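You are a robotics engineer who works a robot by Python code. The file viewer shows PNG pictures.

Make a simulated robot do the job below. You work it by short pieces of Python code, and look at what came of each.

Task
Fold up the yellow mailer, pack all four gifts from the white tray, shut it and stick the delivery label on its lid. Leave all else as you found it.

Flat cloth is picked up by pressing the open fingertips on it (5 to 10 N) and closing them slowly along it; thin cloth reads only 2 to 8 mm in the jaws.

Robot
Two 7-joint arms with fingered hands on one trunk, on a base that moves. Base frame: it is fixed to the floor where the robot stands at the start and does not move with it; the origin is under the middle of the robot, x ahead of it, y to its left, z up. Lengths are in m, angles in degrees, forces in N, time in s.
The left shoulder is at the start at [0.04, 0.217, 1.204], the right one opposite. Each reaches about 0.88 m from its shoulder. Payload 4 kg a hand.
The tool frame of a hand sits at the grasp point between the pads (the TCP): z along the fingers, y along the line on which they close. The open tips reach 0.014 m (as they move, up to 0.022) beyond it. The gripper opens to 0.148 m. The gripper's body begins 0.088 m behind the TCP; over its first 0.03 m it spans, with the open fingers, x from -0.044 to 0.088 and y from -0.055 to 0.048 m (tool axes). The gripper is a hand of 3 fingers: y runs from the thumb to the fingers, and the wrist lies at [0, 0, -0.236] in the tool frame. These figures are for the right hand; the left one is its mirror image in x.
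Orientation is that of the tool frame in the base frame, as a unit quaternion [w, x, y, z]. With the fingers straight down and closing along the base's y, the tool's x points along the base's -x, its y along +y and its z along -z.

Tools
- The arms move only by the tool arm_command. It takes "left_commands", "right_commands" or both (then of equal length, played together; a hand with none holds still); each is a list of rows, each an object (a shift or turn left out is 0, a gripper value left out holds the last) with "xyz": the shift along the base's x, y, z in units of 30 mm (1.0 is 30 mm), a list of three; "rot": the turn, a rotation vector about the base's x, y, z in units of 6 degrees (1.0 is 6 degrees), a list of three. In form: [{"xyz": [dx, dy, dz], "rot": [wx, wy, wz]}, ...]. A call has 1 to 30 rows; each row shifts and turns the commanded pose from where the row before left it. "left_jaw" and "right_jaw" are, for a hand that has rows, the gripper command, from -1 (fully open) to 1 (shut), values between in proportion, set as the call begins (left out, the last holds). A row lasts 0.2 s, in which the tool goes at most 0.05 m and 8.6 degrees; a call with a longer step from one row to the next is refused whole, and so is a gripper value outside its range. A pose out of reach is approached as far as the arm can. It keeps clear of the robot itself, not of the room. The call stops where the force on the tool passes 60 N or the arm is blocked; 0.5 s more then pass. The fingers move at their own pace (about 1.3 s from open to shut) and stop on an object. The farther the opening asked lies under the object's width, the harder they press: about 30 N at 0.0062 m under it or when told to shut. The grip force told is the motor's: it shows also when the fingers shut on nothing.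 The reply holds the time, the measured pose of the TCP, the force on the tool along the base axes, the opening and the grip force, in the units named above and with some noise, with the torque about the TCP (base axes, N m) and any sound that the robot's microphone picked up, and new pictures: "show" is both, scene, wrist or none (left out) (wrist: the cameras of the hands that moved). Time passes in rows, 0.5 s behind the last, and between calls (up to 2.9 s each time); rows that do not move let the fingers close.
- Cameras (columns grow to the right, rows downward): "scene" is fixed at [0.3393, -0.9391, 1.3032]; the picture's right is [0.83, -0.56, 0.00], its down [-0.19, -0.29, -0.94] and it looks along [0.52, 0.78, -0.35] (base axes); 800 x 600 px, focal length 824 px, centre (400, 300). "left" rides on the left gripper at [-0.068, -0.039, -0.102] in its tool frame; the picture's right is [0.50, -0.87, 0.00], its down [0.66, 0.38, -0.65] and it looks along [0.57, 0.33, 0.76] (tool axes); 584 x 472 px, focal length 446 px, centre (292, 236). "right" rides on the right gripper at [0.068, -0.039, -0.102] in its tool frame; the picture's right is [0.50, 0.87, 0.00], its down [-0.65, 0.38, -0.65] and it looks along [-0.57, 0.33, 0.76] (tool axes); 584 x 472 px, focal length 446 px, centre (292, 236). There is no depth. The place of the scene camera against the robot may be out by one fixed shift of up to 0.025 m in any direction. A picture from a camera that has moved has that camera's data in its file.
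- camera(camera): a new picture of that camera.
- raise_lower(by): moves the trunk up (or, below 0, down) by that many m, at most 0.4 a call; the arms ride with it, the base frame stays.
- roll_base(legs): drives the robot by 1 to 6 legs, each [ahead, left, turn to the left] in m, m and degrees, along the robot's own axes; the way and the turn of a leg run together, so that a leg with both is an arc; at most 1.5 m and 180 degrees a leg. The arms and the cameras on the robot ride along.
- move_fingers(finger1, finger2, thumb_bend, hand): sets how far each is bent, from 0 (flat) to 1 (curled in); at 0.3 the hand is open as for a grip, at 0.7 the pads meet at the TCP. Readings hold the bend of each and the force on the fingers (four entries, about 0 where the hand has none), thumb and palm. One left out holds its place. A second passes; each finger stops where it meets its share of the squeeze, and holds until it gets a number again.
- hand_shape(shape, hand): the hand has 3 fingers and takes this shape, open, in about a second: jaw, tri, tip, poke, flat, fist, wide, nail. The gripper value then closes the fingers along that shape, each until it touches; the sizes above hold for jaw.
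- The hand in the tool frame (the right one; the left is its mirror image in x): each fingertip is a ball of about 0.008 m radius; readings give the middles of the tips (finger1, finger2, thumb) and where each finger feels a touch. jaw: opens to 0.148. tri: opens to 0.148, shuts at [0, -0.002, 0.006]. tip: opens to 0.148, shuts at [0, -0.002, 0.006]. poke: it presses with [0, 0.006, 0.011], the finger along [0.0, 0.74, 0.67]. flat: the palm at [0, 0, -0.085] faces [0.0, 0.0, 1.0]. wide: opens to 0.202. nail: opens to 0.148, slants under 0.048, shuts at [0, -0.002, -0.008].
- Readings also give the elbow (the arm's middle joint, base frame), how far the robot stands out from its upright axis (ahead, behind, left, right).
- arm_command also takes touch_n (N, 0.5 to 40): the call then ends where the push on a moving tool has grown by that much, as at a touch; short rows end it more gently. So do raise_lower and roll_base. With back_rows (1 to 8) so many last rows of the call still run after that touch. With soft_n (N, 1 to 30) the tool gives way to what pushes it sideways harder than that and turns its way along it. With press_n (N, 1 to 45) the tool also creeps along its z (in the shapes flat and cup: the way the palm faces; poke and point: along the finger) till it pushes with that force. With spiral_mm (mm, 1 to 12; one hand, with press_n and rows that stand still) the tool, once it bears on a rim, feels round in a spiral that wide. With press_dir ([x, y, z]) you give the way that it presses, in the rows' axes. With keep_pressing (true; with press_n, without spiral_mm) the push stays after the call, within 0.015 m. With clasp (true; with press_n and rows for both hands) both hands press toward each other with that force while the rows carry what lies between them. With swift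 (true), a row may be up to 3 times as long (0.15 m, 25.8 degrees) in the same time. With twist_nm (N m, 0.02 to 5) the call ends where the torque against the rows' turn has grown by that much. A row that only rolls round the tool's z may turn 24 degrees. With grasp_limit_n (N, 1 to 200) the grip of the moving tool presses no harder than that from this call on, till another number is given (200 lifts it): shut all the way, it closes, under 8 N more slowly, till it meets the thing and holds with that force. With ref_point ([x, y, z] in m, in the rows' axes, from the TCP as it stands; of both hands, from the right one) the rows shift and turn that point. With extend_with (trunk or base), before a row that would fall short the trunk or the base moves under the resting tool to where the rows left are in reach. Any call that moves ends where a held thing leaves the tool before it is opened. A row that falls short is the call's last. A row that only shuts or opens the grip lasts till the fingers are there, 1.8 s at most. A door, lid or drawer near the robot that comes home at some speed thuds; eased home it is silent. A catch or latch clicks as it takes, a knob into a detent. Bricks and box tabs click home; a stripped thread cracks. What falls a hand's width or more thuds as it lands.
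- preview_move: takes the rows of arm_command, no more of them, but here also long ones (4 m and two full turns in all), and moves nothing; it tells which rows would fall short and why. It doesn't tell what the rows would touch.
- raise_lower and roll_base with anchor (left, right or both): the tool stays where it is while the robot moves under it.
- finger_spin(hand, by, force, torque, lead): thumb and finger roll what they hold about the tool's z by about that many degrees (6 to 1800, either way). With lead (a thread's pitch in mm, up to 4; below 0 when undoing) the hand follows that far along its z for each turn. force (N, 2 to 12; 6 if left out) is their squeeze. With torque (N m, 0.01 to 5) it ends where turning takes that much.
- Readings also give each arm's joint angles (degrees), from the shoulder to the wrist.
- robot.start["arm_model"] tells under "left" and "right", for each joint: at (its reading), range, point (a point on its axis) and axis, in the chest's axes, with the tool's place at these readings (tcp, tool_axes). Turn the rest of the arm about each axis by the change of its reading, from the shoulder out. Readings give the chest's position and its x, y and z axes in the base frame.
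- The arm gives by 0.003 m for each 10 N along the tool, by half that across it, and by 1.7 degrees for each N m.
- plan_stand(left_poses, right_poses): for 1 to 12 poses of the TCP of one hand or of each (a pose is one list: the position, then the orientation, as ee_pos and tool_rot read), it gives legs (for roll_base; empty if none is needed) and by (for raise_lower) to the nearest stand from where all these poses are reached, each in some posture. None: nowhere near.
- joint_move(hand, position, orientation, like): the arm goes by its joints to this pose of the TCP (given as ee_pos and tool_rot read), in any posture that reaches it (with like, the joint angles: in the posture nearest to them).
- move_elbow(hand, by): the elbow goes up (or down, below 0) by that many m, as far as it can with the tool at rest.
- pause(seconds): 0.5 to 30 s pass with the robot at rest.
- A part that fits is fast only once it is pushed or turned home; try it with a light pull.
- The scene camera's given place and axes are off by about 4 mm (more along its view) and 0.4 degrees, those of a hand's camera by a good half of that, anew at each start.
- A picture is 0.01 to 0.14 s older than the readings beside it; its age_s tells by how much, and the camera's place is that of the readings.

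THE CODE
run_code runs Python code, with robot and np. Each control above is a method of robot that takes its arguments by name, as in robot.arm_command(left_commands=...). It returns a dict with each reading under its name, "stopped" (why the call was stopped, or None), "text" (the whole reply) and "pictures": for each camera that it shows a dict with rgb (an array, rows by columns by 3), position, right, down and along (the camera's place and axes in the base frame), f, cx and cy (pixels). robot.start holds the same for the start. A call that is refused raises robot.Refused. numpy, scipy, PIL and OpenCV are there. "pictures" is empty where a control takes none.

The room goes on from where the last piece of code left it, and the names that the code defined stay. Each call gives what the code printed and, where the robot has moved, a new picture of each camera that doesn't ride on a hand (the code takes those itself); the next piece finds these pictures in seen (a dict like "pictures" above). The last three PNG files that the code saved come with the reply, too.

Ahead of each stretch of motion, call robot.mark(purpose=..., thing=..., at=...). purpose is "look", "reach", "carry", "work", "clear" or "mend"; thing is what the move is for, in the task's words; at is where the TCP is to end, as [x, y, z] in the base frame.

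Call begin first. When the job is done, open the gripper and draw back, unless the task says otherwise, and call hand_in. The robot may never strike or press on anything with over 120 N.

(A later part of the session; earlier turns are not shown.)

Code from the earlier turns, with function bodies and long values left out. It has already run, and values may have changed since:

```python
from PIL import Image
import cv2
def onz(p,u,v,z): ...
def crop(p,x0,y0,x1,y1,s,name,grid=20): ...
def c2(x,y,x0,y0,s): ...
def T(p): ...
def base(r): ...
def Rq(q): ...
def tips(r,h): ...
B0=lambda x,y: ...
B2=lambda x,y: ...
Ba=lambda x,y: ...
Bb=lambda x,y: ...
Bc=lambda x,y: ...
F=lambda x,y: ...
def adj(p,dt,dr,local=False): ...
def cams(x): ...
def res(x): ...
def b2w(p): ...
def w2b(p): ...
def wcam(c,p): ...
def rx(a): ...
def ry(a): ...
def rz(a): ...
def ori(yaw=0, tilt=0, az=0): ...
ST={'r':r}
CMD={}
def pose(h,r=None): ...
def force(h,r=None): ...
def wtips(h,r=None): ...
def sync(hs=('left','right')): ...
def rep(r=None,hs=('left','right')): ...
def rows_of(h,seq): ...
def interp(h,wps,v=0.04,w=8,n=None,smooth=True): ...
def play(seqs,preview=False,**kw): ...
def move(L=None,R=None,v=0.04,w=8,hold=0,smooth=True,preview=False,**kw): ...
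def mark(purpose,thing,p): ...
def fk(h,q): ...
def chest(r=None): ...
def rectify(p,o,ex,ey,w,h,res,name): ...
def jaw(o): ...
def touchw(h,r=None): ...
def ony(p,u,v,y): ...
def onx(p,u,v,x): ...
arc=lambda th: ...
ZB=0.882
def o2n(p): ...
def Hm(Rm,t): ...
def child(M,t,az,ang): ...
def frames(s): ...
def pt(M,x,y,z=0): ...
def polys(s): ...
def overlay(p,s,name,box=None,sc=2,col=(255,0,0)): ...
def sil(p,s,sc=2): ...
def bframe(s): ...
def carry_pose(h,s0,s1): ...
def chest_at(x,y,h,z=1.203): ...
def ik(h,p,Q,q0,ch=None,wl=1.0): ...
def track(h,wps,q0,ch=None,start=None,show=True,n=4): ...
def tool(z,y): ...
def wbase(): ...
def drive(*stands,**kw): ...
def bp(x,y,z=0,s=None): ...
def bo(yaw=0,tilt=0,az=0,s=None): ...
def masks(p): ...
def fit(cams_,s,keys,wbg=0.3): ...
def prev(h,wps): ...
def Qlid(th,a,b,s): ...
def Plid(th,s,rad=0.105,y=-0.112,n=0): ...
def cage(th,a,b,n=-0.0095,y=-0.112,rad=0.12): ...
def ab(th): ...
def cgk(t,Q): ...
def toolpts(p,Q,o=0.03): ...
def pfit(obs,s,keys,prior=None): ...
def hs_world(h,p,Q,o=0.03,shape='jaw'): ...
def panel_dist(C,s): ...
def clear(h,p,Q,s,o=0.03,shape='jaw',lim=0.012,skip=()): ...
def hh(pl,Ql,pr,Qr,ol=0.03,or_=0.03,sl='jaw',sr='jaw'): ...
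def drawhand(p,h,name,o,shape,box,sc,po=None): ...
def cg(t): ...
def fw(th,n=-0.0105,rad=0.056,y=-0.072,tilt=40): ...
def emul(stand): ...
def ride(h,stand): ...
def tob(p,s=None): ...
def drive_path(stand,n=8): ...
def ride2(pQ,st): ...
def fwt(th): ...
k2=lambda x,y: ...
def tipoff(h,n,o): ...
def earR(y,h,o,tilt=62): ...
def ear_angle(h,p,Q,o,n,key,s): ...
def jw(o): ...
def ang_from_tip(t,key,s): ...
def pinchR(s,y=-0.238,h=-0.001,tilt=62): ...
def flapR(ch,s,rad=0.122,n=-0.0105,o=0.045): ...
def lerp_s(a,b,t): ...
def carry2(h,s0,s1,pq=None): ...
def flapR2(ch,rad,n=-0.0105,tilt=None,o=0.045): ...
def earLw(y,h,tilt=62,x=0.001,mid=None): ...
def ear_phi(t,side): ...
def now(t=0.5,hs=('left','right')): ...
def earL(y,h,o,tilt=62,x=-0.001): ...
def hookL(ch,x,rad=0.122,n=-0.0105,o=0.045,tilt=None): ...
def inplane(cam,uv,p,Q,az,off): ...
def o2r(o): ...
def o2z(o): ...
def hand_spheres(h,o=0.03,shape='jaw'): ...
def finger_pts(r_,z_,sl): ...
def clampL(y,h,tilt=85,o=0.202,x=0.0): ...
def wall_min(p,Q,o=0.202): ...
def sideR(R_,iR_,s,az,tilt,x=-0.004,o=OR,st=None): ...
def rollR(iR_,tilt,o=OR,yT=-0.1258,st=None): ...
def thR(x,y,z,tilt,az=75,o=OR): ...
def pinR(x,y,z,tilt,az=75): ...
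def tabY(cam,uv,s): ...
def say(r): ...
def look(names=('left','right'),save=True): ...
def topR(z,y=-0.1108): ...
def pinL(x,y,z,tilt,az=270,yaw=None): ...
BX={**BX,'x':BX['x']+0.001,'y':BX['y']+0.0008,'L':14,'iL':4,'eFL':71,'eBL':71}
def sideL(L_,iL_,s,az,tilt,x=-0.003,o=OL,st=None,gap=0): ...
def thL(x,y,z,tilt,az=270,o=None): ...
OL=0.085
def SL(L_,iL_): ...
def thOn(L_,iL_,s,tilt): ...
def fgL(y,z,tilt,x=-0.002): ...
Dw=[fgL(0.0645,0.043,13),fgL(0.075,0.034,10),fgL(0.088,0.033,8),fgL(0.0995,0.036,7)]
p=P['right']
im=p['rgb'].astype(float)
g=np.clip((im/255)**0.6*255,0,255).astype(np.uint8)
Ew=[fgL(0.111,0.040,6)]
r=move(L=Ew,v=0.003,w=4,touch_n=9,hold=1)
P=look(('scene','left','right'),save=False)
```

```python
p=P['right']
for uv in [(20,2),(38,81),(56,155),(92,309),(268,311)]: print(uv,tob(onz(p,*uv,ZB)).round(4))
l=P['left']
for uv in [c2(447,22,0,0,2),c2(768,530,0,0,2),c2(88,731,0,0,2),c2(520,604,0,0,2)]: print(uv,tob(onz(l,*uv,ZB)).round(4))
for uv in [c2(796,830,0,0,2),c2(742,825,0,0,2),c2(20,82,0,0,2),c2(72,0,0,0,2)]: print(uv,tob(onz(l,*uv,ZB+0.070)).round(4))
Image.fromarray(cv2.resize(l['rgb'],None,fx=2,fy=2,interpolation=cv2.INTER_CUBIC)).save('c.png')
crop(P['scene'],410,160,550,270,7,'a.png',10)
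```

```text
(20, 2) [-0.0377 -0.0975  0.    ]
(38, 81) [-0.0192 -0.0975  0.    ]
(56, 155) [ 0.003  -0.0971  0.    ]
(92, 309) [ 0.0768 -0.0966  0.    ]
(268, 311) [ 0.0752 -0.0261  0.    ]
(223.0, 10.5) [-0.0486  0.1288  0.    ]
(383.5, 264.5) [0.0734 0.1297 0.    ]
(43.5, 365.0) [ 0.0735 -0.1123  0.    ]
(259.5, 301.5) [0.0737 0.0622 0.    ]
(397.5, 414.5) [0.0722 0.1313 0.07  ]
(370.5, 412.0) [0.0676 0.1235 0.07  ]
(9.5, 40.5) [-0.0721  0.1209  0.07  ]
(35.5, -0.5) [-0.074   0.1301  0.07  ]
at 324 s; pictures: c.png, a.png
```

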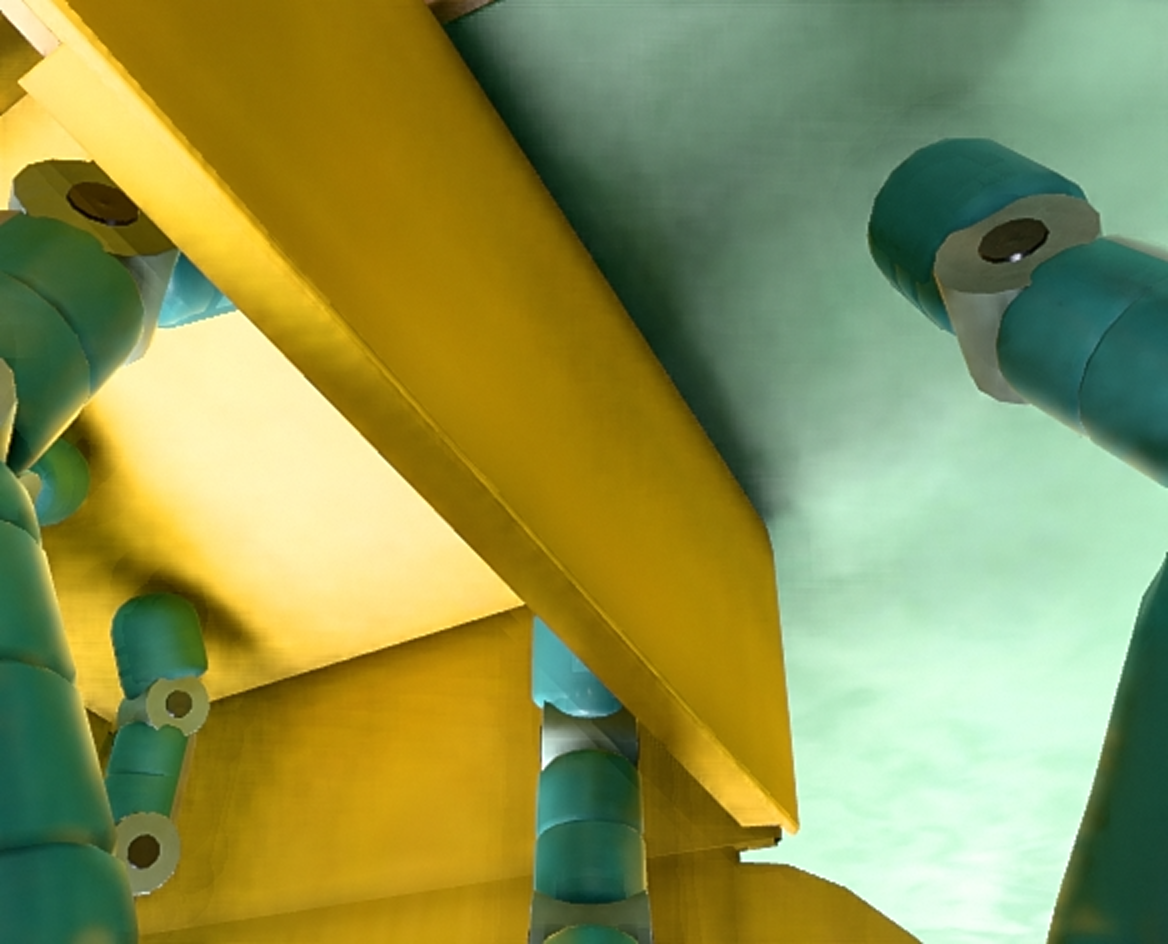

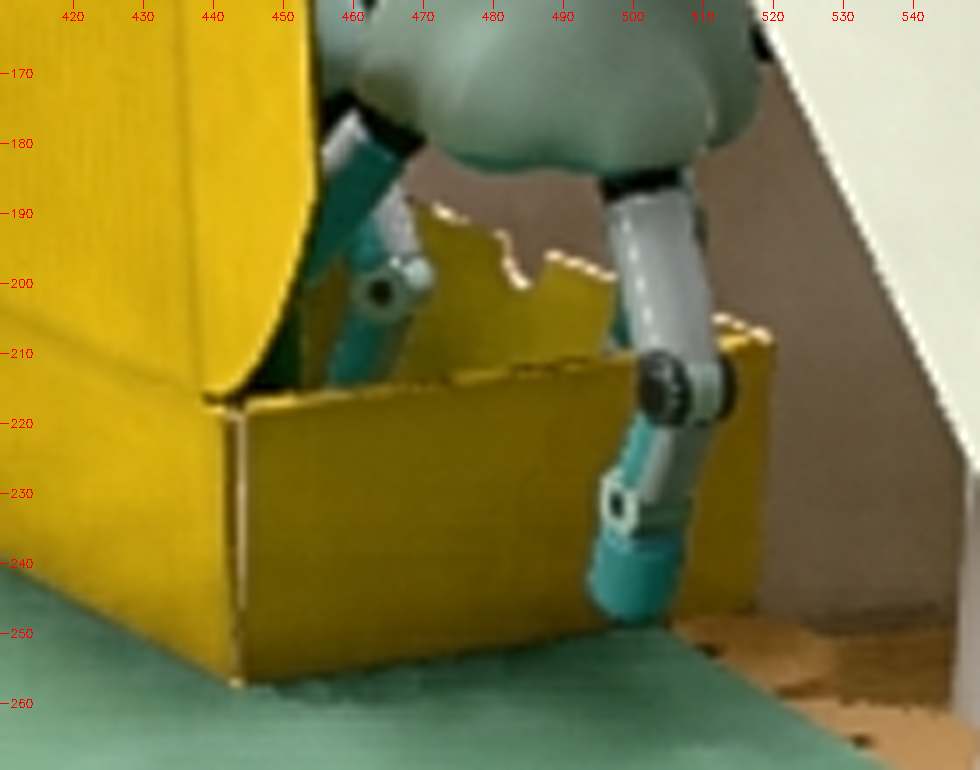

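```python
c=bp(0,0.0108,0);BX.update(x=round(c[0],4),y=round(c[1],4),yaw=6.9,L=90,iL=160,eFL=90,eBL=90)
print([tob(t).round(4) for t in wtips('left',ST['r'])])
Fw=[fgL(0.0865,0.034,4,x=-0.001),fgL(0.0815,0.0225,1,x=-0.001),fgL(0.087,0.0225,0,x=-0.001)]
for p,Q in Fw: print(tob(p).round(4),clear('left',p,Q,SL(90,160),[OL,OL,0.0]),'|',hh(p,Q,*pose('right'),OL,0.04))
mark('work','left side wall of the mailer',Fw[-1][0])
r=move(L=Fw,v=0.006,w=4,grasp_limit_n=40);rep()
print(r['stopped'],[tob(t).round(4) for t in wtips('left',ST['r'])])
```

```text
[array([-0.0427,  0.0924,  0.0397]), array([0.0445, 0.0931, 0.0392]), array([0.001 , 0.1685, 0.0309])]
[-0.001   0.1119  0.0382] L-thtip:-6 L-th0:-2 iL-f2tip:-1 iL-f1tip:-1 eFL-thtip:-1 iL-f10:0 iL-f20:0 eBL-thtip:1 eFL-th0:2 eBL-th0:3 iL-f11:8 iL-f21:8 | f11-f12:68
[-0.001   0.1066  0.0281] L-thtip:-7 L-th0:-7 eFL-thtip:-3 eFL-th0:-2 eBL-thtip:-1 iL-f1tip:-1 iL-f2tip:-1 eBL-th0:-0 iL-f20:1 iL-f10:1 L-th1:7 iL-f11:10 iL-f21:10 eFL-th1:10 eBL-th1:11 | f11-f12:62
[-0.001   0.112   0.0285] iL-f1tip:-6 iL-f2tip:-6 L-thtip:-5 iL-f10:-4 iL-f20:-4 L-th0:-2 eFL-thtip:-1 eBL-thtip:1 eFL-th0:2 eBL-th0:3 iL-f21:5 iL-f11:5 | f11-f12:67
L p [0.0499 0.3022 0.9091] z [-0.   -0.01 -1.  ] y [ 0.12 -0.99  0.01] F [-0.5 -4.3  2.8] M [-0.03  0.09  0.06] open 0.086 grip 0.0 wide [0.47, 0.47, 0.47] ff [3.5, 0.5, 0.0, 0.0, 0.0, 0.1]
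   tips [[0.008, 0.2713, 0.9033], [0.0971, 0.2812, 0.9036], [0.0438, 0.3525, 0.9025]] elbow [-0.099  0.495  1.292] q [96.5, 21.7, -126.0, 83.9, -97.1, 67.5, 138.7]
R p [0.0689 0.1557 0.9002] z [ 0.05  0.12 -0.99] y [0.23 0.97 0.13] F [ 2.   9.8 23.8] M [-0.34  0.17 -0.04] open 0.0398 grip 0.1 wide [0.59, 0.59, 0.59] ff [0.1, 0.0, 0.0, 0.0, 23.8, 0.0]
   tips [[0.0485, 0.1758, 0.8954], [0.0958, 0.1641, 0.896], [0.0638, 0.1321, 0.8927]] elbow [-0.143 -0.073  1.126] q [65.1, 8.2, -69.6, 68.5, 96.7, -106.6, 8.6]
t | 325.6 | chest | [-0.5    0.19   1.268] | left_touch: [[-0.0456, 0.0195, 0.0091], [0.0439, 0.019, 0.0082], -] | right_still pressing with: 24 | right_touch: [-, -, [0.0043, -0.0259, 0.0132]] | left joints allow a turn about the tool's z of: [310.0, -30.0]
None [array([-0.0425,  0.0843,  0.0213]), array([0.0472, 0.0835, 0.0216]), array([0.0029, 0.1607, 0.0205])]
at 326 s; pictures: scene
```

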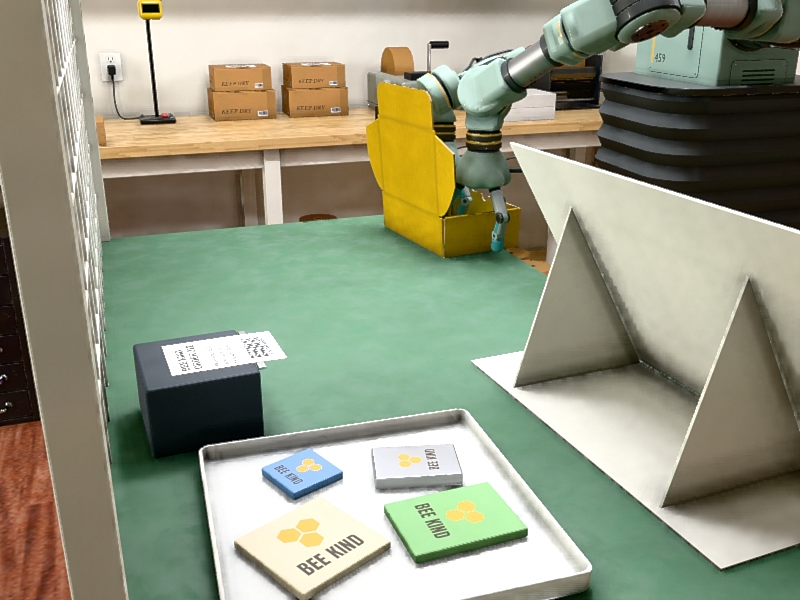

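```python
mark('work','left side wall of the mailer',pose('left')[0])
r=ST['r']=robot.move_fingers(thumb_bend=0.76,hand='left');rep()
print(r['stopped'],[tob(t).round(4) for t in wtips('left',ST['r'])],r['left_fingertips'])
P=look(('scene','left','right'),save=False)
overlay(P['scene'],SL(90,178),'b.png',(350,70,560,280),4);overlay(P['left'],SL(90,178),'c.png',None,2)
```

```text
L p [0.0484 0.3049 0.9101] z [-0.   -0.01 -1.  ] y [ 0.12 -0.99  0.01] F [0.1 2.7 1.7] M [-0.27  0.01  0.05] open 0.041 grip 18.2 fingers [0.45, 0.45, 0.72] ff [10.3, 7.5, 0.0, 0.0, 18.4, 0.1]
   tips [[0.0092, 0.2664, 0.9041], [0.0966, 0.277, 0.9064], [0.0484, 0.3056, 0.9071]] elbow [-0.096  0.494  1.291] q [96.4, 21.9, -126.0, 83.9, -97.2, 67.2, 138.5]
R p [0.0686 0.1519 0.9004] z [ 0.05  0.1  -0.99] y [0.23 0.97 0.11] F [-0.2  3.7 26.3] M [-0.7   0.25 -0.06] open 0.0432 grip 0.1 wide [0.59, 0.59, 0.57] ff [0.0, 0.0, 0.0, 0.0, 25.7, 0.0]
   tips [[0.0482, 0.1719, 0.8953], [0.0955, 0.1602, 0.8961], [0.0617, 0.1203, 0.8901]] elbow [-0.142 -0.073  1.128] q [65.5, 8.2, -69.8, 68.3, 97.0, -107.4, 9.1]
t | 327.2 | chest | [-0.5    0.19   1.268] | left_mean force: [0.58, 1.12, 1.88] | left_touch: [[-0.044, 0.0279, 0.0076], [0.0441, 0.0285, 0.0063], [0.0005, 0.0042, 0.0031]] | right_mean force: [-3.07, -7.51, 25.45] | right_still pressing with: 24 | right_touch: [-, -, [0.0018, -0.0348, 0.0148]]
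None [array([-0.0419,  0.0793,  0.0221]), array([0.0462, 0.0794, 0.0244]), array([0.0017, 0.1135, 0.0251])] [[-0.0435, 0.0334, 0.0064], [0.0445, 0.0334, 0.0038], [0.0001, -0.0008, 0.003]]
at 327 s; pictures: scene, b.png, c.png
```

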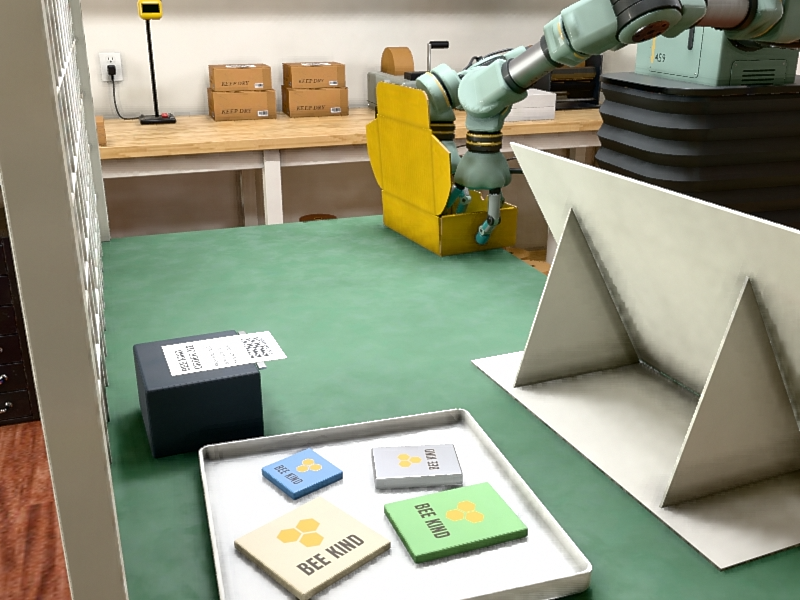

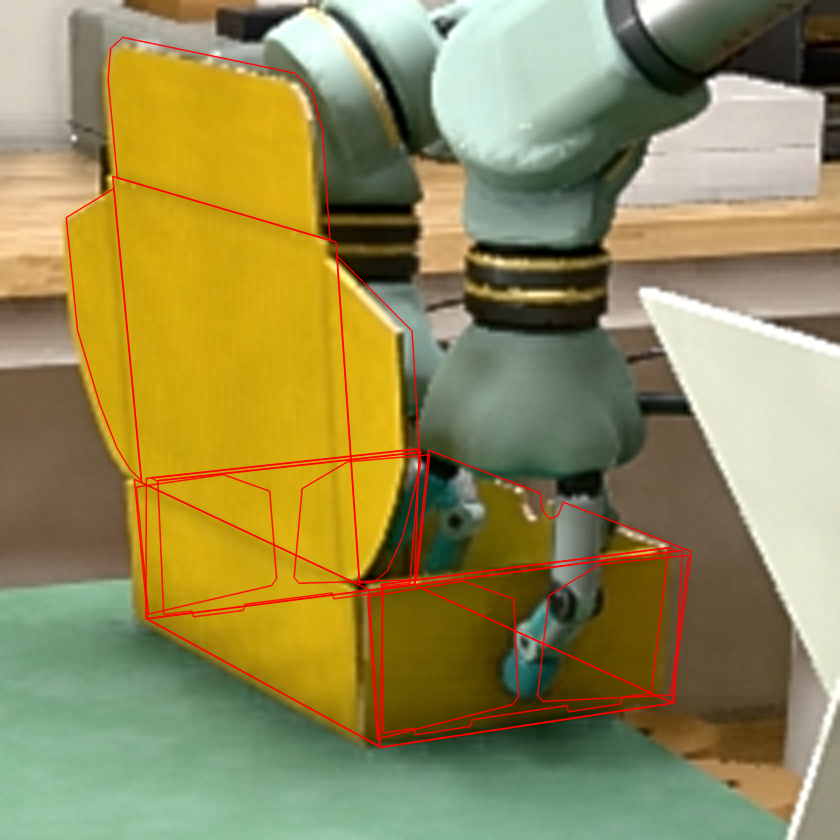

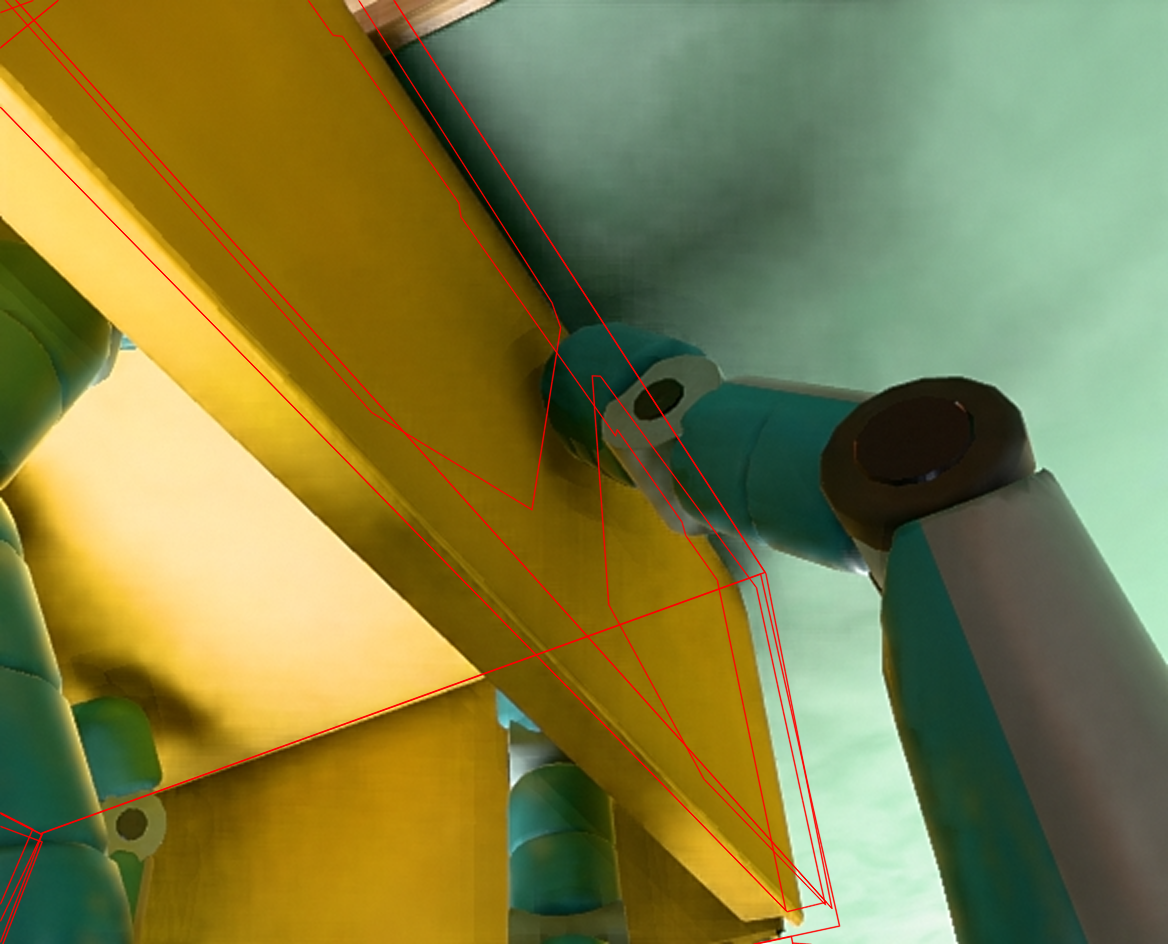

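```python
sync(('left',))
p0,Q0=CMD['left'];th=wtips('left',ST['r'])[2]
def rollL(deg,dy=0,dz=0):
    Rb=bframe(BX)[:3,:3];R_=Rb@rx(-deg)@Rb.T
    return th+R_@(p0-th)+Rb@[0,dy,dz],R_@Q0
p,Q=rollL(8,0.003,0.001);print(tob(p+Q@np.array(ST['r']['left_fingertips'][0])),Q[:,2])
mark('work','left side wall of the mailer',p)
r=move(L=[(p,Q)],v=0.004,w=2,hold=1);rep()
print(r['stopped'],[tob(t).round(4) for t in wtips('left',ST['r'])],r['left_fingertips'])
```

```text
[-0.0419  0.0822  0.0279] [ 0.0142 -0.1467 -0.9891]
L p [0.0478 0.307  0.9081] z [ 0.02 -0.14 -0.99] y [ 0.12 -0.98  0.14] F [ 2.5  3.5 -0.2] M [-0.    0.09  0.07] open 0.0387 grip 14.6 fingers [0.45, 0.44, 0.73] ff [7.4, 5.5, 0.0, 0.0, 17.0, 0.0]
   tips [[0.0088, 0.2679, 0.9064], [0.097, 0.2789, 0.9075], [0.0479, 0.305, 0.9072]] elbow [-0.108  0.531  1.281] q [94.6, 27.8, -122.8, 87.0, -96.4, 61.5, 137.9]
R p [0.0681 0.1486 0.9006] z [ 0.04  0.09 -0.99] y [0.23 0.97 0.1 ] F [-5.7 -3.8 26.2] M [-0.79  0.28 -0.08] open 0.0393 grip 0.1 wide [0.59, 0.59, 0.59] ff [0.0, 0.1, 0.0, 0.0, 25.8, 0.0]
   tips [[0.0478, 0.1687, 0.8955], [0.095, 0.1568, 0.896], [0.0627, 0.1217, 0.8919]] elbow [-0.143 -0.074  1.128] q [65.5, 8.5, -70.0, 68.6, 97.2, -107.9, 9.6]
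t | 329.1 | chest | [-0.5    0.189  1.269] | left_touch: [[-0.0446, 0.0269, 0.0069], [0.0456, 0.0279, 0.0063], [0.0004, 0.0066, 0.0022]] | right_still pressing with: 24 | right_touch: [-, -, [0.0017, -0.0299, 0.0155]] | left joints allow a turn about the tool's z of: [310.0, -40.0]
None [array([-0.0421,  0.0808,  0.0244]), array([0.0468, 0.0811, 0.0255]), array([0.0012, 0.113 , 0.0252])] [[-0.0435, 0.0334, 0.0064], [0.0454, 0.0336, 0.0051], [-0.0001, 0.0018, 0.0012]]
at 329 s; pictures: scene
```

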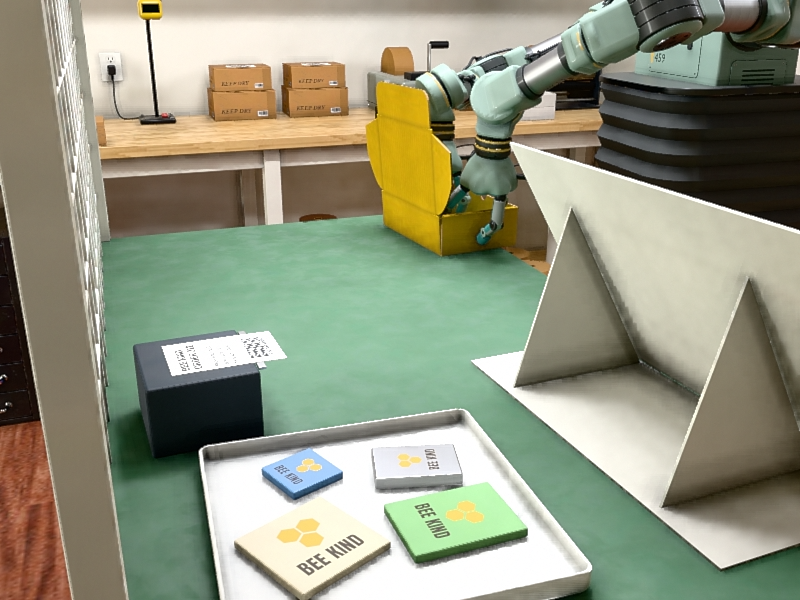

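```python
r=ST['r']=robot.move_fingers(finger1=0.62,finger2=0.62,hand='left');rep()
print(r['stopped'],[tob(t).round(4) for t in wtips('left',ST['r'])],r['left_fingertips'])
P=look(('scene','left','right'),save=False)
overlay(P['scene'],SL(90,178),'b.png',(350,70,560,280),4);overlay(P['left'],SL(90,178),'c.png',None,2)
```

```text
L p [0.0474 0.3025 0.9106] z [ 0.02 -0.14 -0.99] y [ 0.12 -0.98  0.14] F [ 1.  -3.   0.4] M [-0.08  0.04  0.02] open 0.0346 grip 10.5 fingers [0.49, 0.48, 0.69] ff [6.9, 5.5, 0.0, 0.0, 9.1, 0.1]
   tips [[0.013, 0.2696, 0.906], [0.0909, 0.2803, 0.9081], [0.0469, 0.3059, 0.9081]] elbow [-0.106  0.529  1.283] q [94.7, 27.7, -122.5, 87.2, -96.2, 61.4, 138.0]
R p [0.0676 0.1471 0.8998] z [ 0.05  0.1  -0.99] y [0.23 0.97 0.11] F [-4.4 -2.2 22. ] M [-0.7   0.28 -0.09] open 0.041 grip 0.1 wide [0.59, 0.59, 0.59] ff [0.0, 0.0, 0.0, 0.0, 23.0, 0.0]
   tips [[0.0473, 0.1671, 0.8947], [0.0946, 0.1552, 0.8954], [0.0609, 0.1219, 0.8918]] elbow [-0.137 -0.075  1.125] q [65.3, 8.5, -69.9, 68.5, 97.0, -107.5, 9.2]
t | 330.2 | chest | [-0.5    0.187  1.269] | left_mean force: [-0.94, 2.08, -0.14] | left_touch: [[-0.0383, 0.0214, 0.0075], [0.0391, 0.0211, 0.0078], [-0.0005, 0.0013, 0.0022]] | right_mean force: [5.14, 1.34, 22.89] | right_still pressing with: 24 | right_touch: [-, -, [0.001, -0.0292, 0.0138]]
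None [array([-0.0377,  0.082 ,  0.024 ]), array([0.0409, 0.0832, 0.0261]), array([0.0003, 0.114 , 0.0261])] [[-0.0381, 0.0276, 0.0086], [0.0405, 0.0267, 0.0065], [-0.0001, -0.0037, 0.002]]
at 330 s; pictures: scene, b.png, c.png
```

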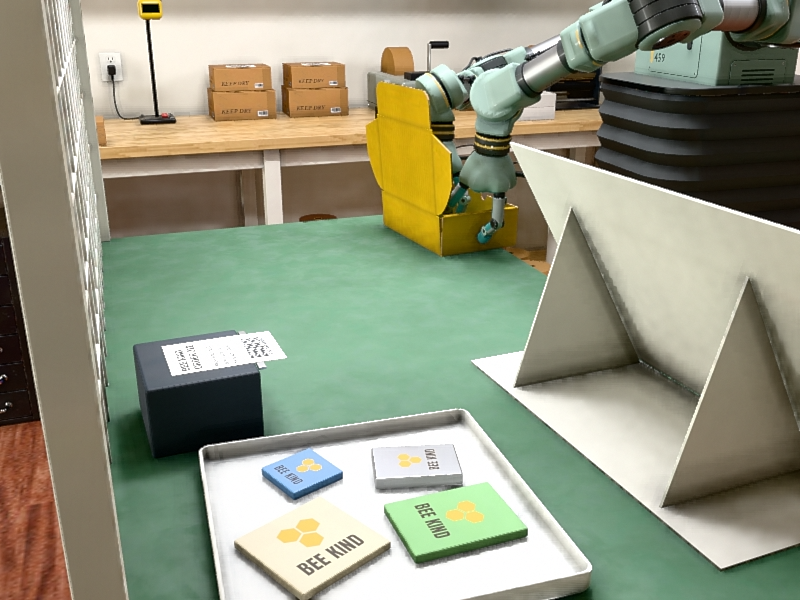

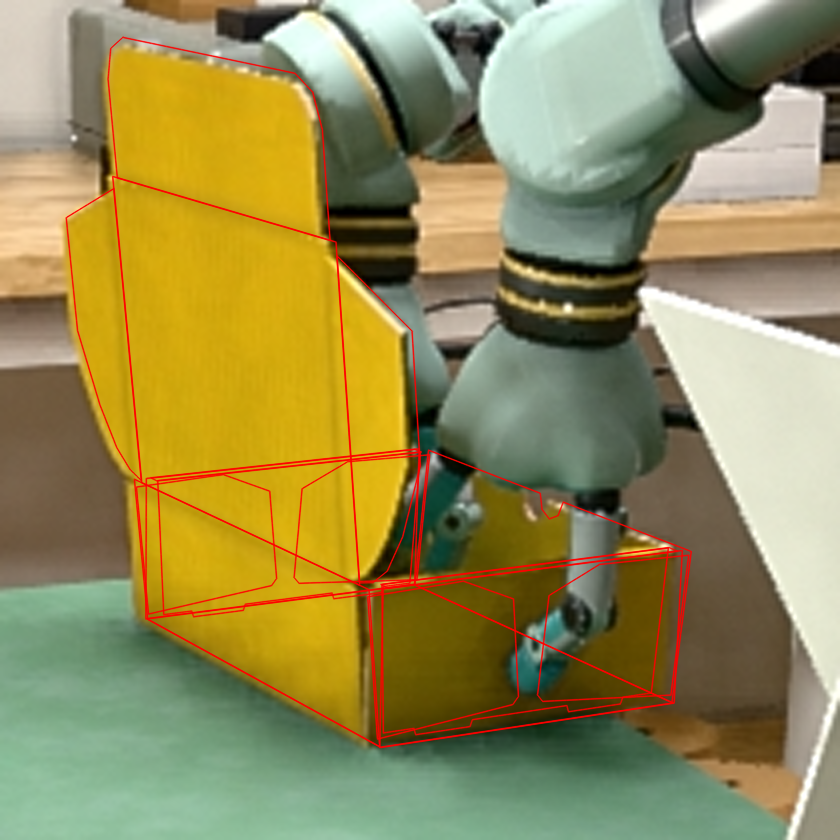

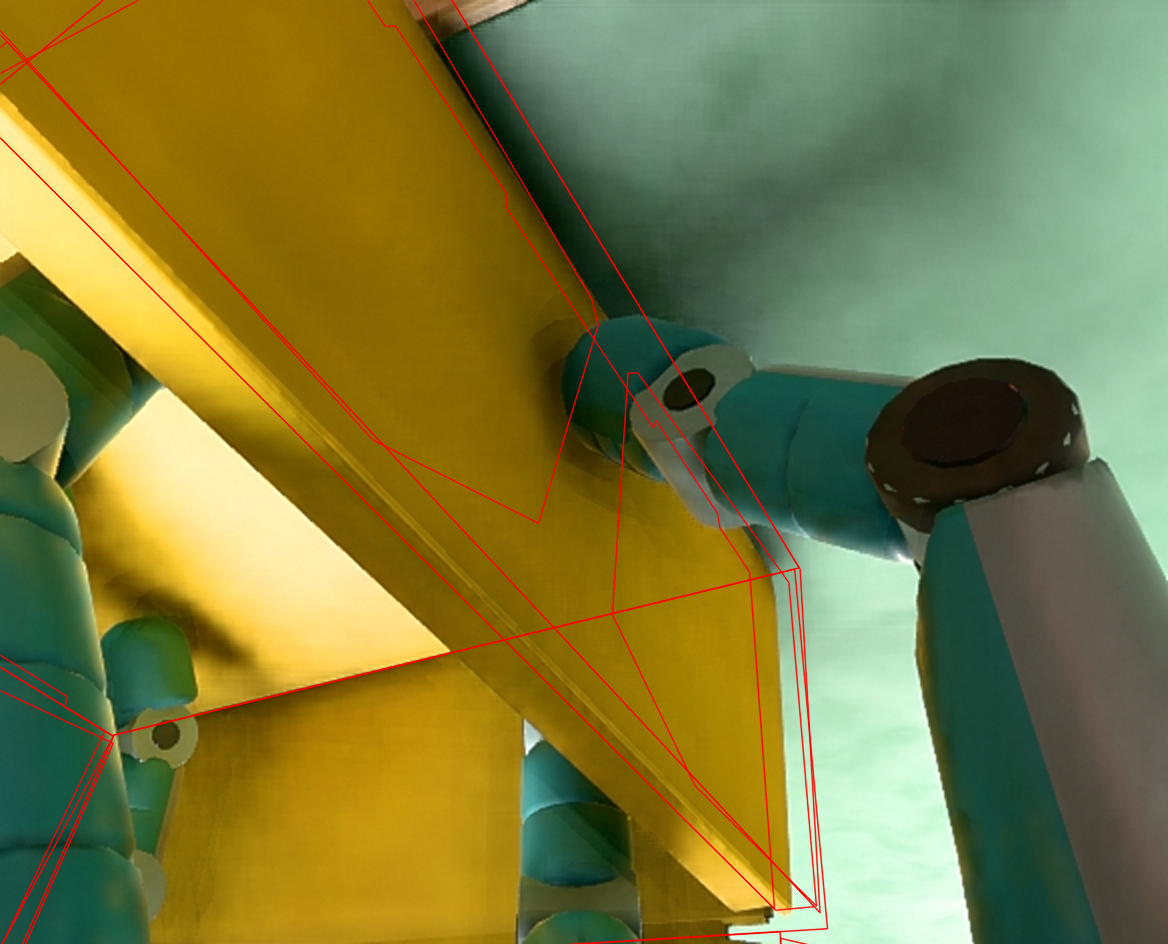

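```python
r=ST['r']=robot.move_fingers(finger1=0.70,finger2=0.70,thumb_bend=0.85,hand='left');rep()
print(r['stopped'],[tob(t).round(4) for t in wtips('left',ST['r'])],r['left_fingertips'])
```

```text
L p [0.0474 0.3022 0.9114] z [ 0.01 -0.15 -0.99] y [ 0.12 -0.98  0.15] F [-0.2 -2.9  2.2] M [-0.23  0.   -0.02] open 0.0328 grip 14.2 fingers [0.49, 0.49, 0.7] ff [8.1, 7.9, 0.1, 0.0, 12.0, 0.1]
   tips [[0.0152, 0.2691, 0.907], [0.088, 0.2778, 0.9063], [0.0466, 0.3053, 0.9091]] elbow [-0.107  0.532  1.283] q [94.7, 27.9, -122.4, 87.2, -96.1, 61.4, 137.8]
R p [0.0676 0.1472 0.9002] z [ 0.05  0.1  -0.99] y [0.23 0.97 0.11] F [-4.1 -3.7 23. ] M [-0.66  0.26 -0.1 ] open 0.0398 grip 0.1 wide [0.59, 0.59, 0.59] ff [0.0, 0.0, 0.0, 0.0, 23.3, 0.1]
   tips [[0.0473, 0.1672, 0.8951], [0.0945, 0.1553, 0.8958], [0.062, 0.1219, 0.8915]] elbow [-0.137 -0.075  1.125] q [65.3, 8.5, -69.9, 68.4, 97.0, -107.6, 9.2]
t | 331.3 | chest | [-0.501  0.187  1.269] | left_mean force: [0.01, 2.97, 1.15] | left_touch: [[-0.0354, 0.0212, 0.0092], [0.037, 0.0224, 0.0089], [-0.0001, 0.0018, 0.0019]] | right_mean force: [5.8, 1.67, 23.36] | right_still pressing with: 24 | right_touch: [-, -, [0.0007, -0.0287, 0.013]]
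None [array([-0.0356,  0.0812,  0.025 ]), array([0.0377, 0.0811, 0.0243]), array([-0.0001,  0.1134,  0.0271])] [[-0.0359, 0.0281, 0.0087], [0.0374, 0.0281, 0.0092], [-0.0004, -0.0034, 0.0018]]
at 331 s; pictures: scene
```

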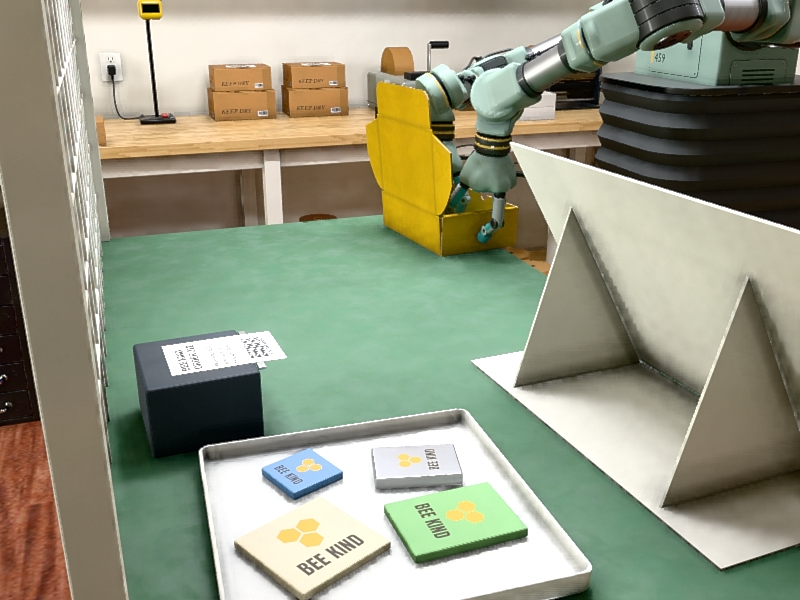

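```python
p0,Q0=CMD['left'];th=wtips('left',ST['r'])[2]
p,Q=rollL(4,0.005,0.005)
mark('work','left side wall of the mailer',p)
r=move(L=[(p,Q)],v=0.002,w=1.5,hold=2);rep()
print(r['stopped'],[tob(t).round(4) for t in wtips('left',ST['r'])],r['left_fingertips'])
P=look(('scene','left','right'),save=False)
crop(P['scene'],410,160,550,270,7,'a.png',10);crop(P['left'],280,330,460,472,6,'c.png',20)
```

```text
L p [0.046  0.3103 0.913 ] z [ 0.02 -0.21 -0.98] y [ 0.12 -0.97  0.21] F [ 0.3 -3.5 -6.4] M [ 0.01 -0.01  0.02] open 0.0301 grip 11.0 fingers [0.5, 0.5, 0.72] ff [6.3, 6.1, 0.1, 0.1, 9.3, 0.0]
   tips [[0.0141, 0.279, 0.9091], [0.0858, 0.288, 0.9091], [0.0464, 0.3115, 0.9112]] elbow [-0.116  0.553  1.278] q [93.9, 31.3, -120.7, 88.5, -94.7, 59.3, 135.4]
R p [0.0694 0.1495 0.8989] z [ 0.05  0.11 -0.99] y [0.23 0.97 0.11] F [-3.3  0.7 24.3] M [-0.59  0.21 -0.07] open 0.0401 grip 0.1 wide [0.59, 0.59, 0.59] ff [0.1, 0.0, 0.1, 0.0, 23.9, 0.0]
   tips [[0.0491, 0.1695, 0.8939], [0.0963, 0.1577, 0.8945], [0.0634, 0.1254, 0.8918]] elbow [-0.14  -0.077  1.128] q [65.2, 8.4, -69.8, 68.5, 96.8, -107.1, 8.9]
t | 333.2 | chest | [-0.499  0.188  1.269] | left_mean force: [0.23, 3.69, -5.79] | left_touch: [[-0.0347, 0.0194, 0.0083], [0.0377, 0.0197, 0.0085], [0.0, 0.0042, 0.0025]] | right_mean force: [2.38, -0.19, 22.4] | right_still pressing with: 24 | right_touch: [-, -, [0.0022, -0.0257, 0.0134]] | left joints allow a turn about the tool's z of: [300.0, -40.0]
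None [array([-0.0355,  0.0913,  0.0271]), array([0.0367, 0.0915, 0.0271]), array([0.0005, 0.1197, 0.0292])] [[-0.0353, 0.0259, 0.0096], [0.0369, 0.0255, 0.0093], [0.0006, -0.0015, 0.0015]]
at 333 s; pictures: scene, a.png, c.png
```

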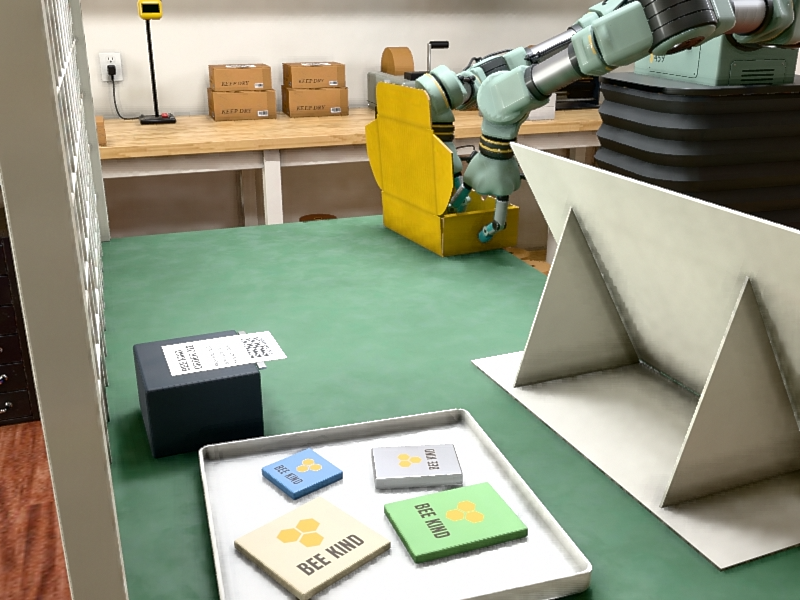

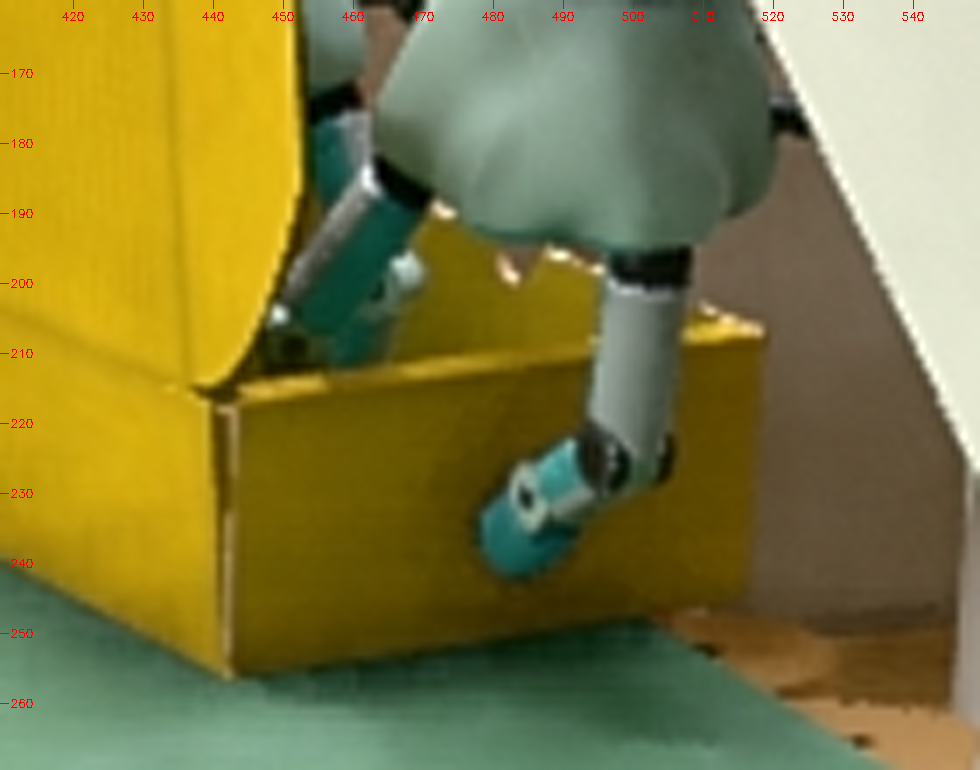

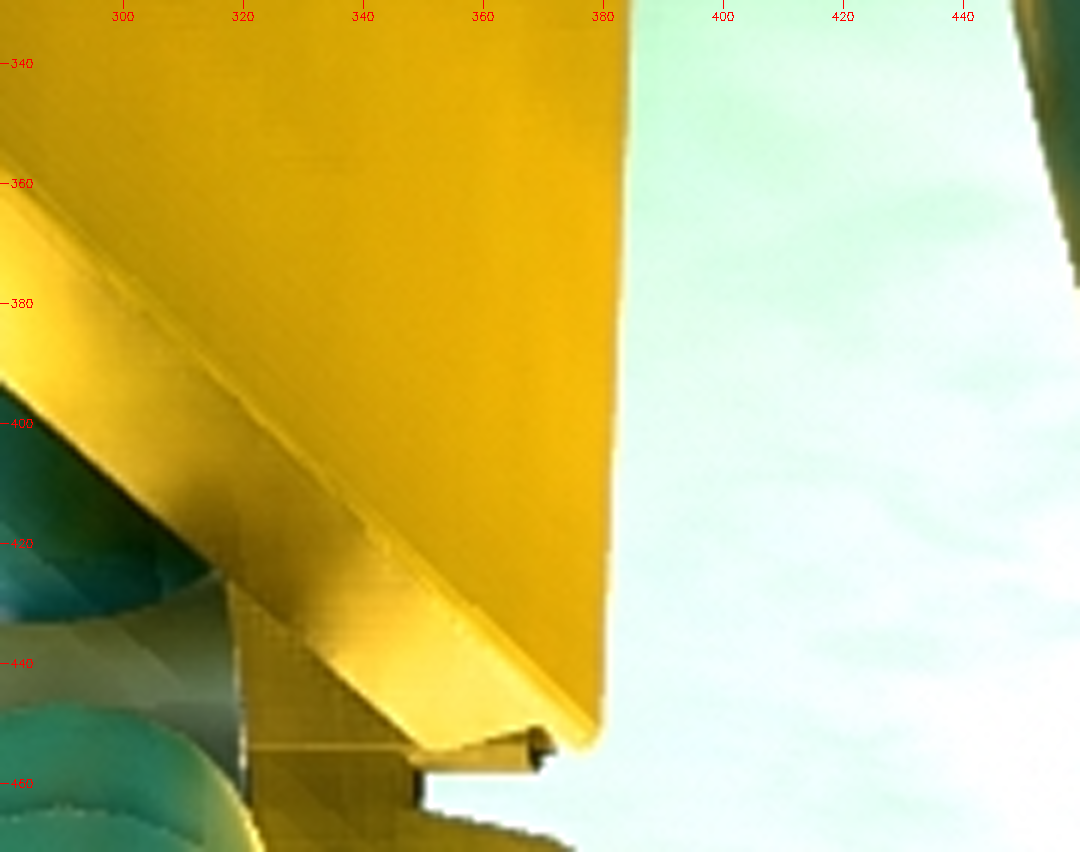

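```python
r=ST['r']=robot.move_fingers(thumb_bend=0.88,hand='left');rep()
print(r['stopped'],[tob(t).round(4) for t in wtips('left',ST['r'])],r['left_fingertips'])
P=look(('scene','left','right'),save=False)
crop(P['left'],280,330,460,472,6,'c.png',20)
```

```text
L p [0.0473 0.3112 0.9138] z [ 0.02 -0.21 -0.98] y [ 0.12 -0.97  0.21] F [-0.4 -0.9 -6.2] M [ 0.04 -0.01  0.01] open 0.0289 grip 15.3 fingers [0.5, 0.5, 0.76] ff [7.9, 7.4, 0.0, 0.0, 14.1, 0.0]
   tips [[0.0155, 0.2798, 0.9099], [0.0871, 0.2889, 0.9099], [0.0481, 0.3102, 0.9151]] elbow [-0.117  0.552  1.279] q [94.0, 31.4, -120.7, 88.5, -94.7, 59.4, 135.4]
R p [0.0692 0.1499 0.9009] z [ 0.05  0.1  -0.99] y [0.23 0.97 0.11] F [ 0.1  1.3 24. ] M [-0.53  0.18 -0.01] open 0.0394 grip 0.1 wide [0.59, 0.59, 0.59] ff [0.0, 0.1, 0.1, 0.0, 23.8, 0.0]
   tips [[0.0489, 0.17, 0.8958], [0.0961, 0.1582, 0.8965], [0.0635, 0.125, 0.8933]] elbow [-0.139 -0.074  1.126] q [65.3, 8.4, -69.8, 68.5, 96.9, -107.2, 8.9]
t | 334.2 | chest | [-0.499  0.19   1.269] | left_mean force: [0.27, 2.1, -5.93] | left_touch: [[-0.0347, 0.0198, 0.0084], [0.0369, 0.0199, 0.0096], [-0.0005, 0.0057, 0.0006]] | right_mean force: [1.34, -1.55, 24.71] | right_still pressing with: 24 | right_touch: [-, -, [0.0021, -0.0271, 0.0143]]
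None [array([-0.034 ,  0.0919,  0.0279]), array([0.0382, 0.0923, 0.0279]), array([0.002 , 0.1181, 0.0331])] [[-0.0353, 0.0259, 0.0096], [0.0369, 0.0255, 0.0093], [0.0007, 0.0013, -0.0011]]
at 334 s; pictures: scene, c.png
```

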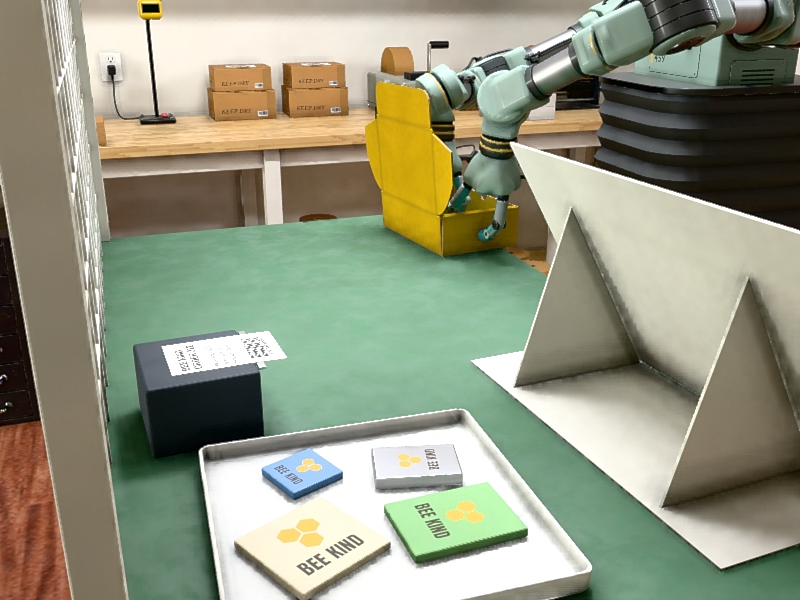

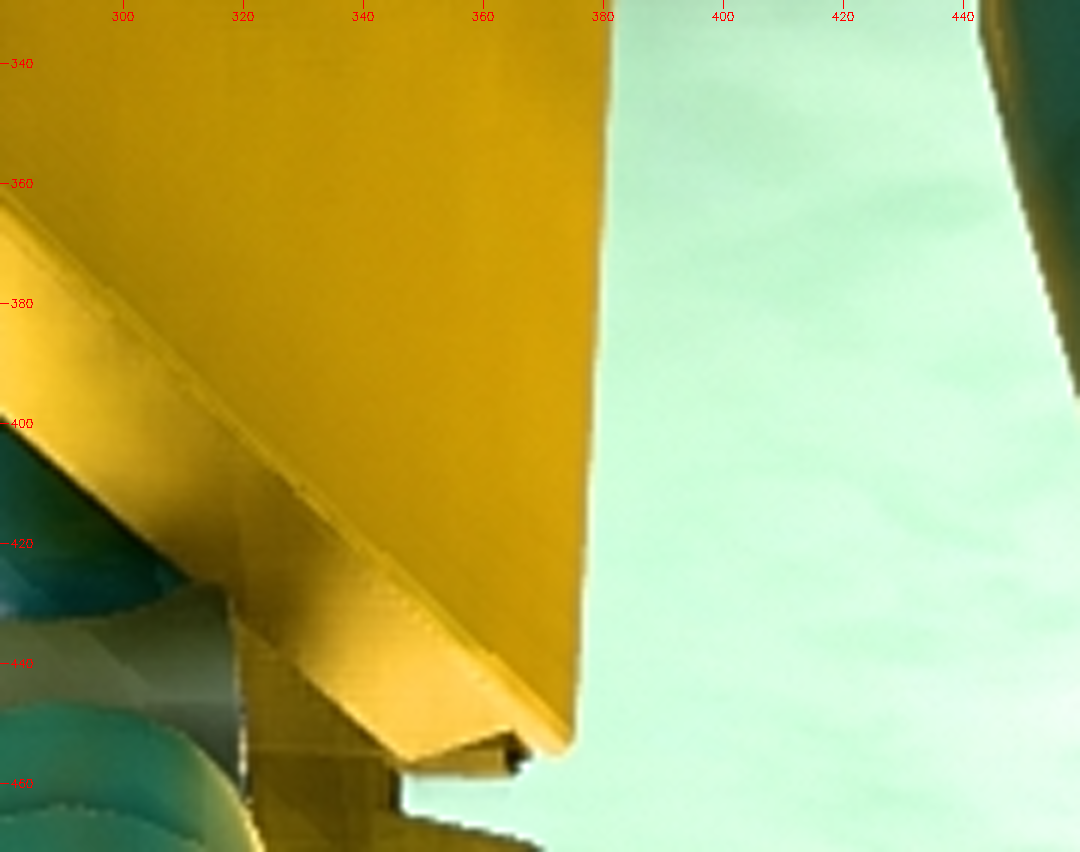

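```python
p0,Q0=CMD['left'];th=wtips('left',ST['r'])[2]
p,Q=rollL(0,0.008,0.002)
mark('work','left side wall of the mailer',p)
r=move(L=[(p,Q)],v=0.0025,w=1.5,hold=2);rep()
print(r['stopped'],[tob(t).round(4) for t in wtips('left',ST['r'])],r['left_fingertips'])
def gapL():
    r=ST['r'];p,Q=pose('left');t=r['left_touch'];print(t)
gapL()
P=look(('scene','left','right'),save=False)
crop(P['scene'],410,160,550,270,7,'a.png',10);crop(P['left'],280,330,460,472,6,'c.png',20)
```

```text
L p [0.0458 0.3151 0.9147] z [ 0.02 -0.2  -0.98] y [ 0.12 -0.97  0.2 ] F [ 1.1 -8.9 -8.2] M [0.43 0.06 0.11] open 0.0289 grip 17.3 fingers [0.5, 0.49, 0.8] ff [11.6, 9.9, 0.1, 0.0, 12.6, 0.1]
   tips [[0.0147, 0.2829, 0.9113], [0.0857, 0.2912, 0.9111], [0.0461, 0.313, 0.9186]] elbow [-0.116  0.552  1.281] q [94.4, 31.8, -121.2, 89.1, -95.2, 59.7, 135.6]
R p [0.0682 0.1511 0.8999] z [ 0.05  0.11 -0.99] y [0.23 0.97 0.12] F [-0.4  4.2 24.2] M [-0.51  0.18 -0.03] open 0.0394 grip 0.2 wide [0.59, 0.59, 0.59] ff [0.0, 0.1, 0.0, 0.0, 23.5, 0.1]
   tips [[0.0478, 0.1712, 0.8949], [0.0951, 0.1594, 0.8957], [0.0627, 0.128, 0.8921]] elbow [-0.138 -0.076  1.126] q [65.2, 8.5, -69.8, 68.8, 96.8, -107.0, 9.1]
t | 336.2 | chest | [-0.498  0.188  1.269] | left_mean force: [0.99, 9.89, -8.86] | left_touch: [[-0.0484, 0.0247, -0.033], [0.0367, 0.0209, 0.0088], [0.0018, 0.0086, 0.0019]] | right_mean force: [0.08, -4.15, 23.41] | right_still pressing with: 24 | right_touch: [-, -, [0.0018, -0.0263, 0.013]] | left joints allow a turn about the tool's z of: [300.0, -40.0]
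None [array([-0.0345,  0.095 ,  0.0293]), array([0.037 , 0.0948, 0.0291]), array([0.0003, 0.1211, 0.0366])] [[-0.0347, 0.0271, 0.009], [0.0368, 0.0272, 0.009], [0.0, 0.0029, -0.0034]]
[[-0.0484, 0.0247, -0.033], [0.0367, 0.0209, 0.0088], [0.0018, 0.0086, 0.0019]]
at 336 s; pictures: scene, a.png, c.png
```

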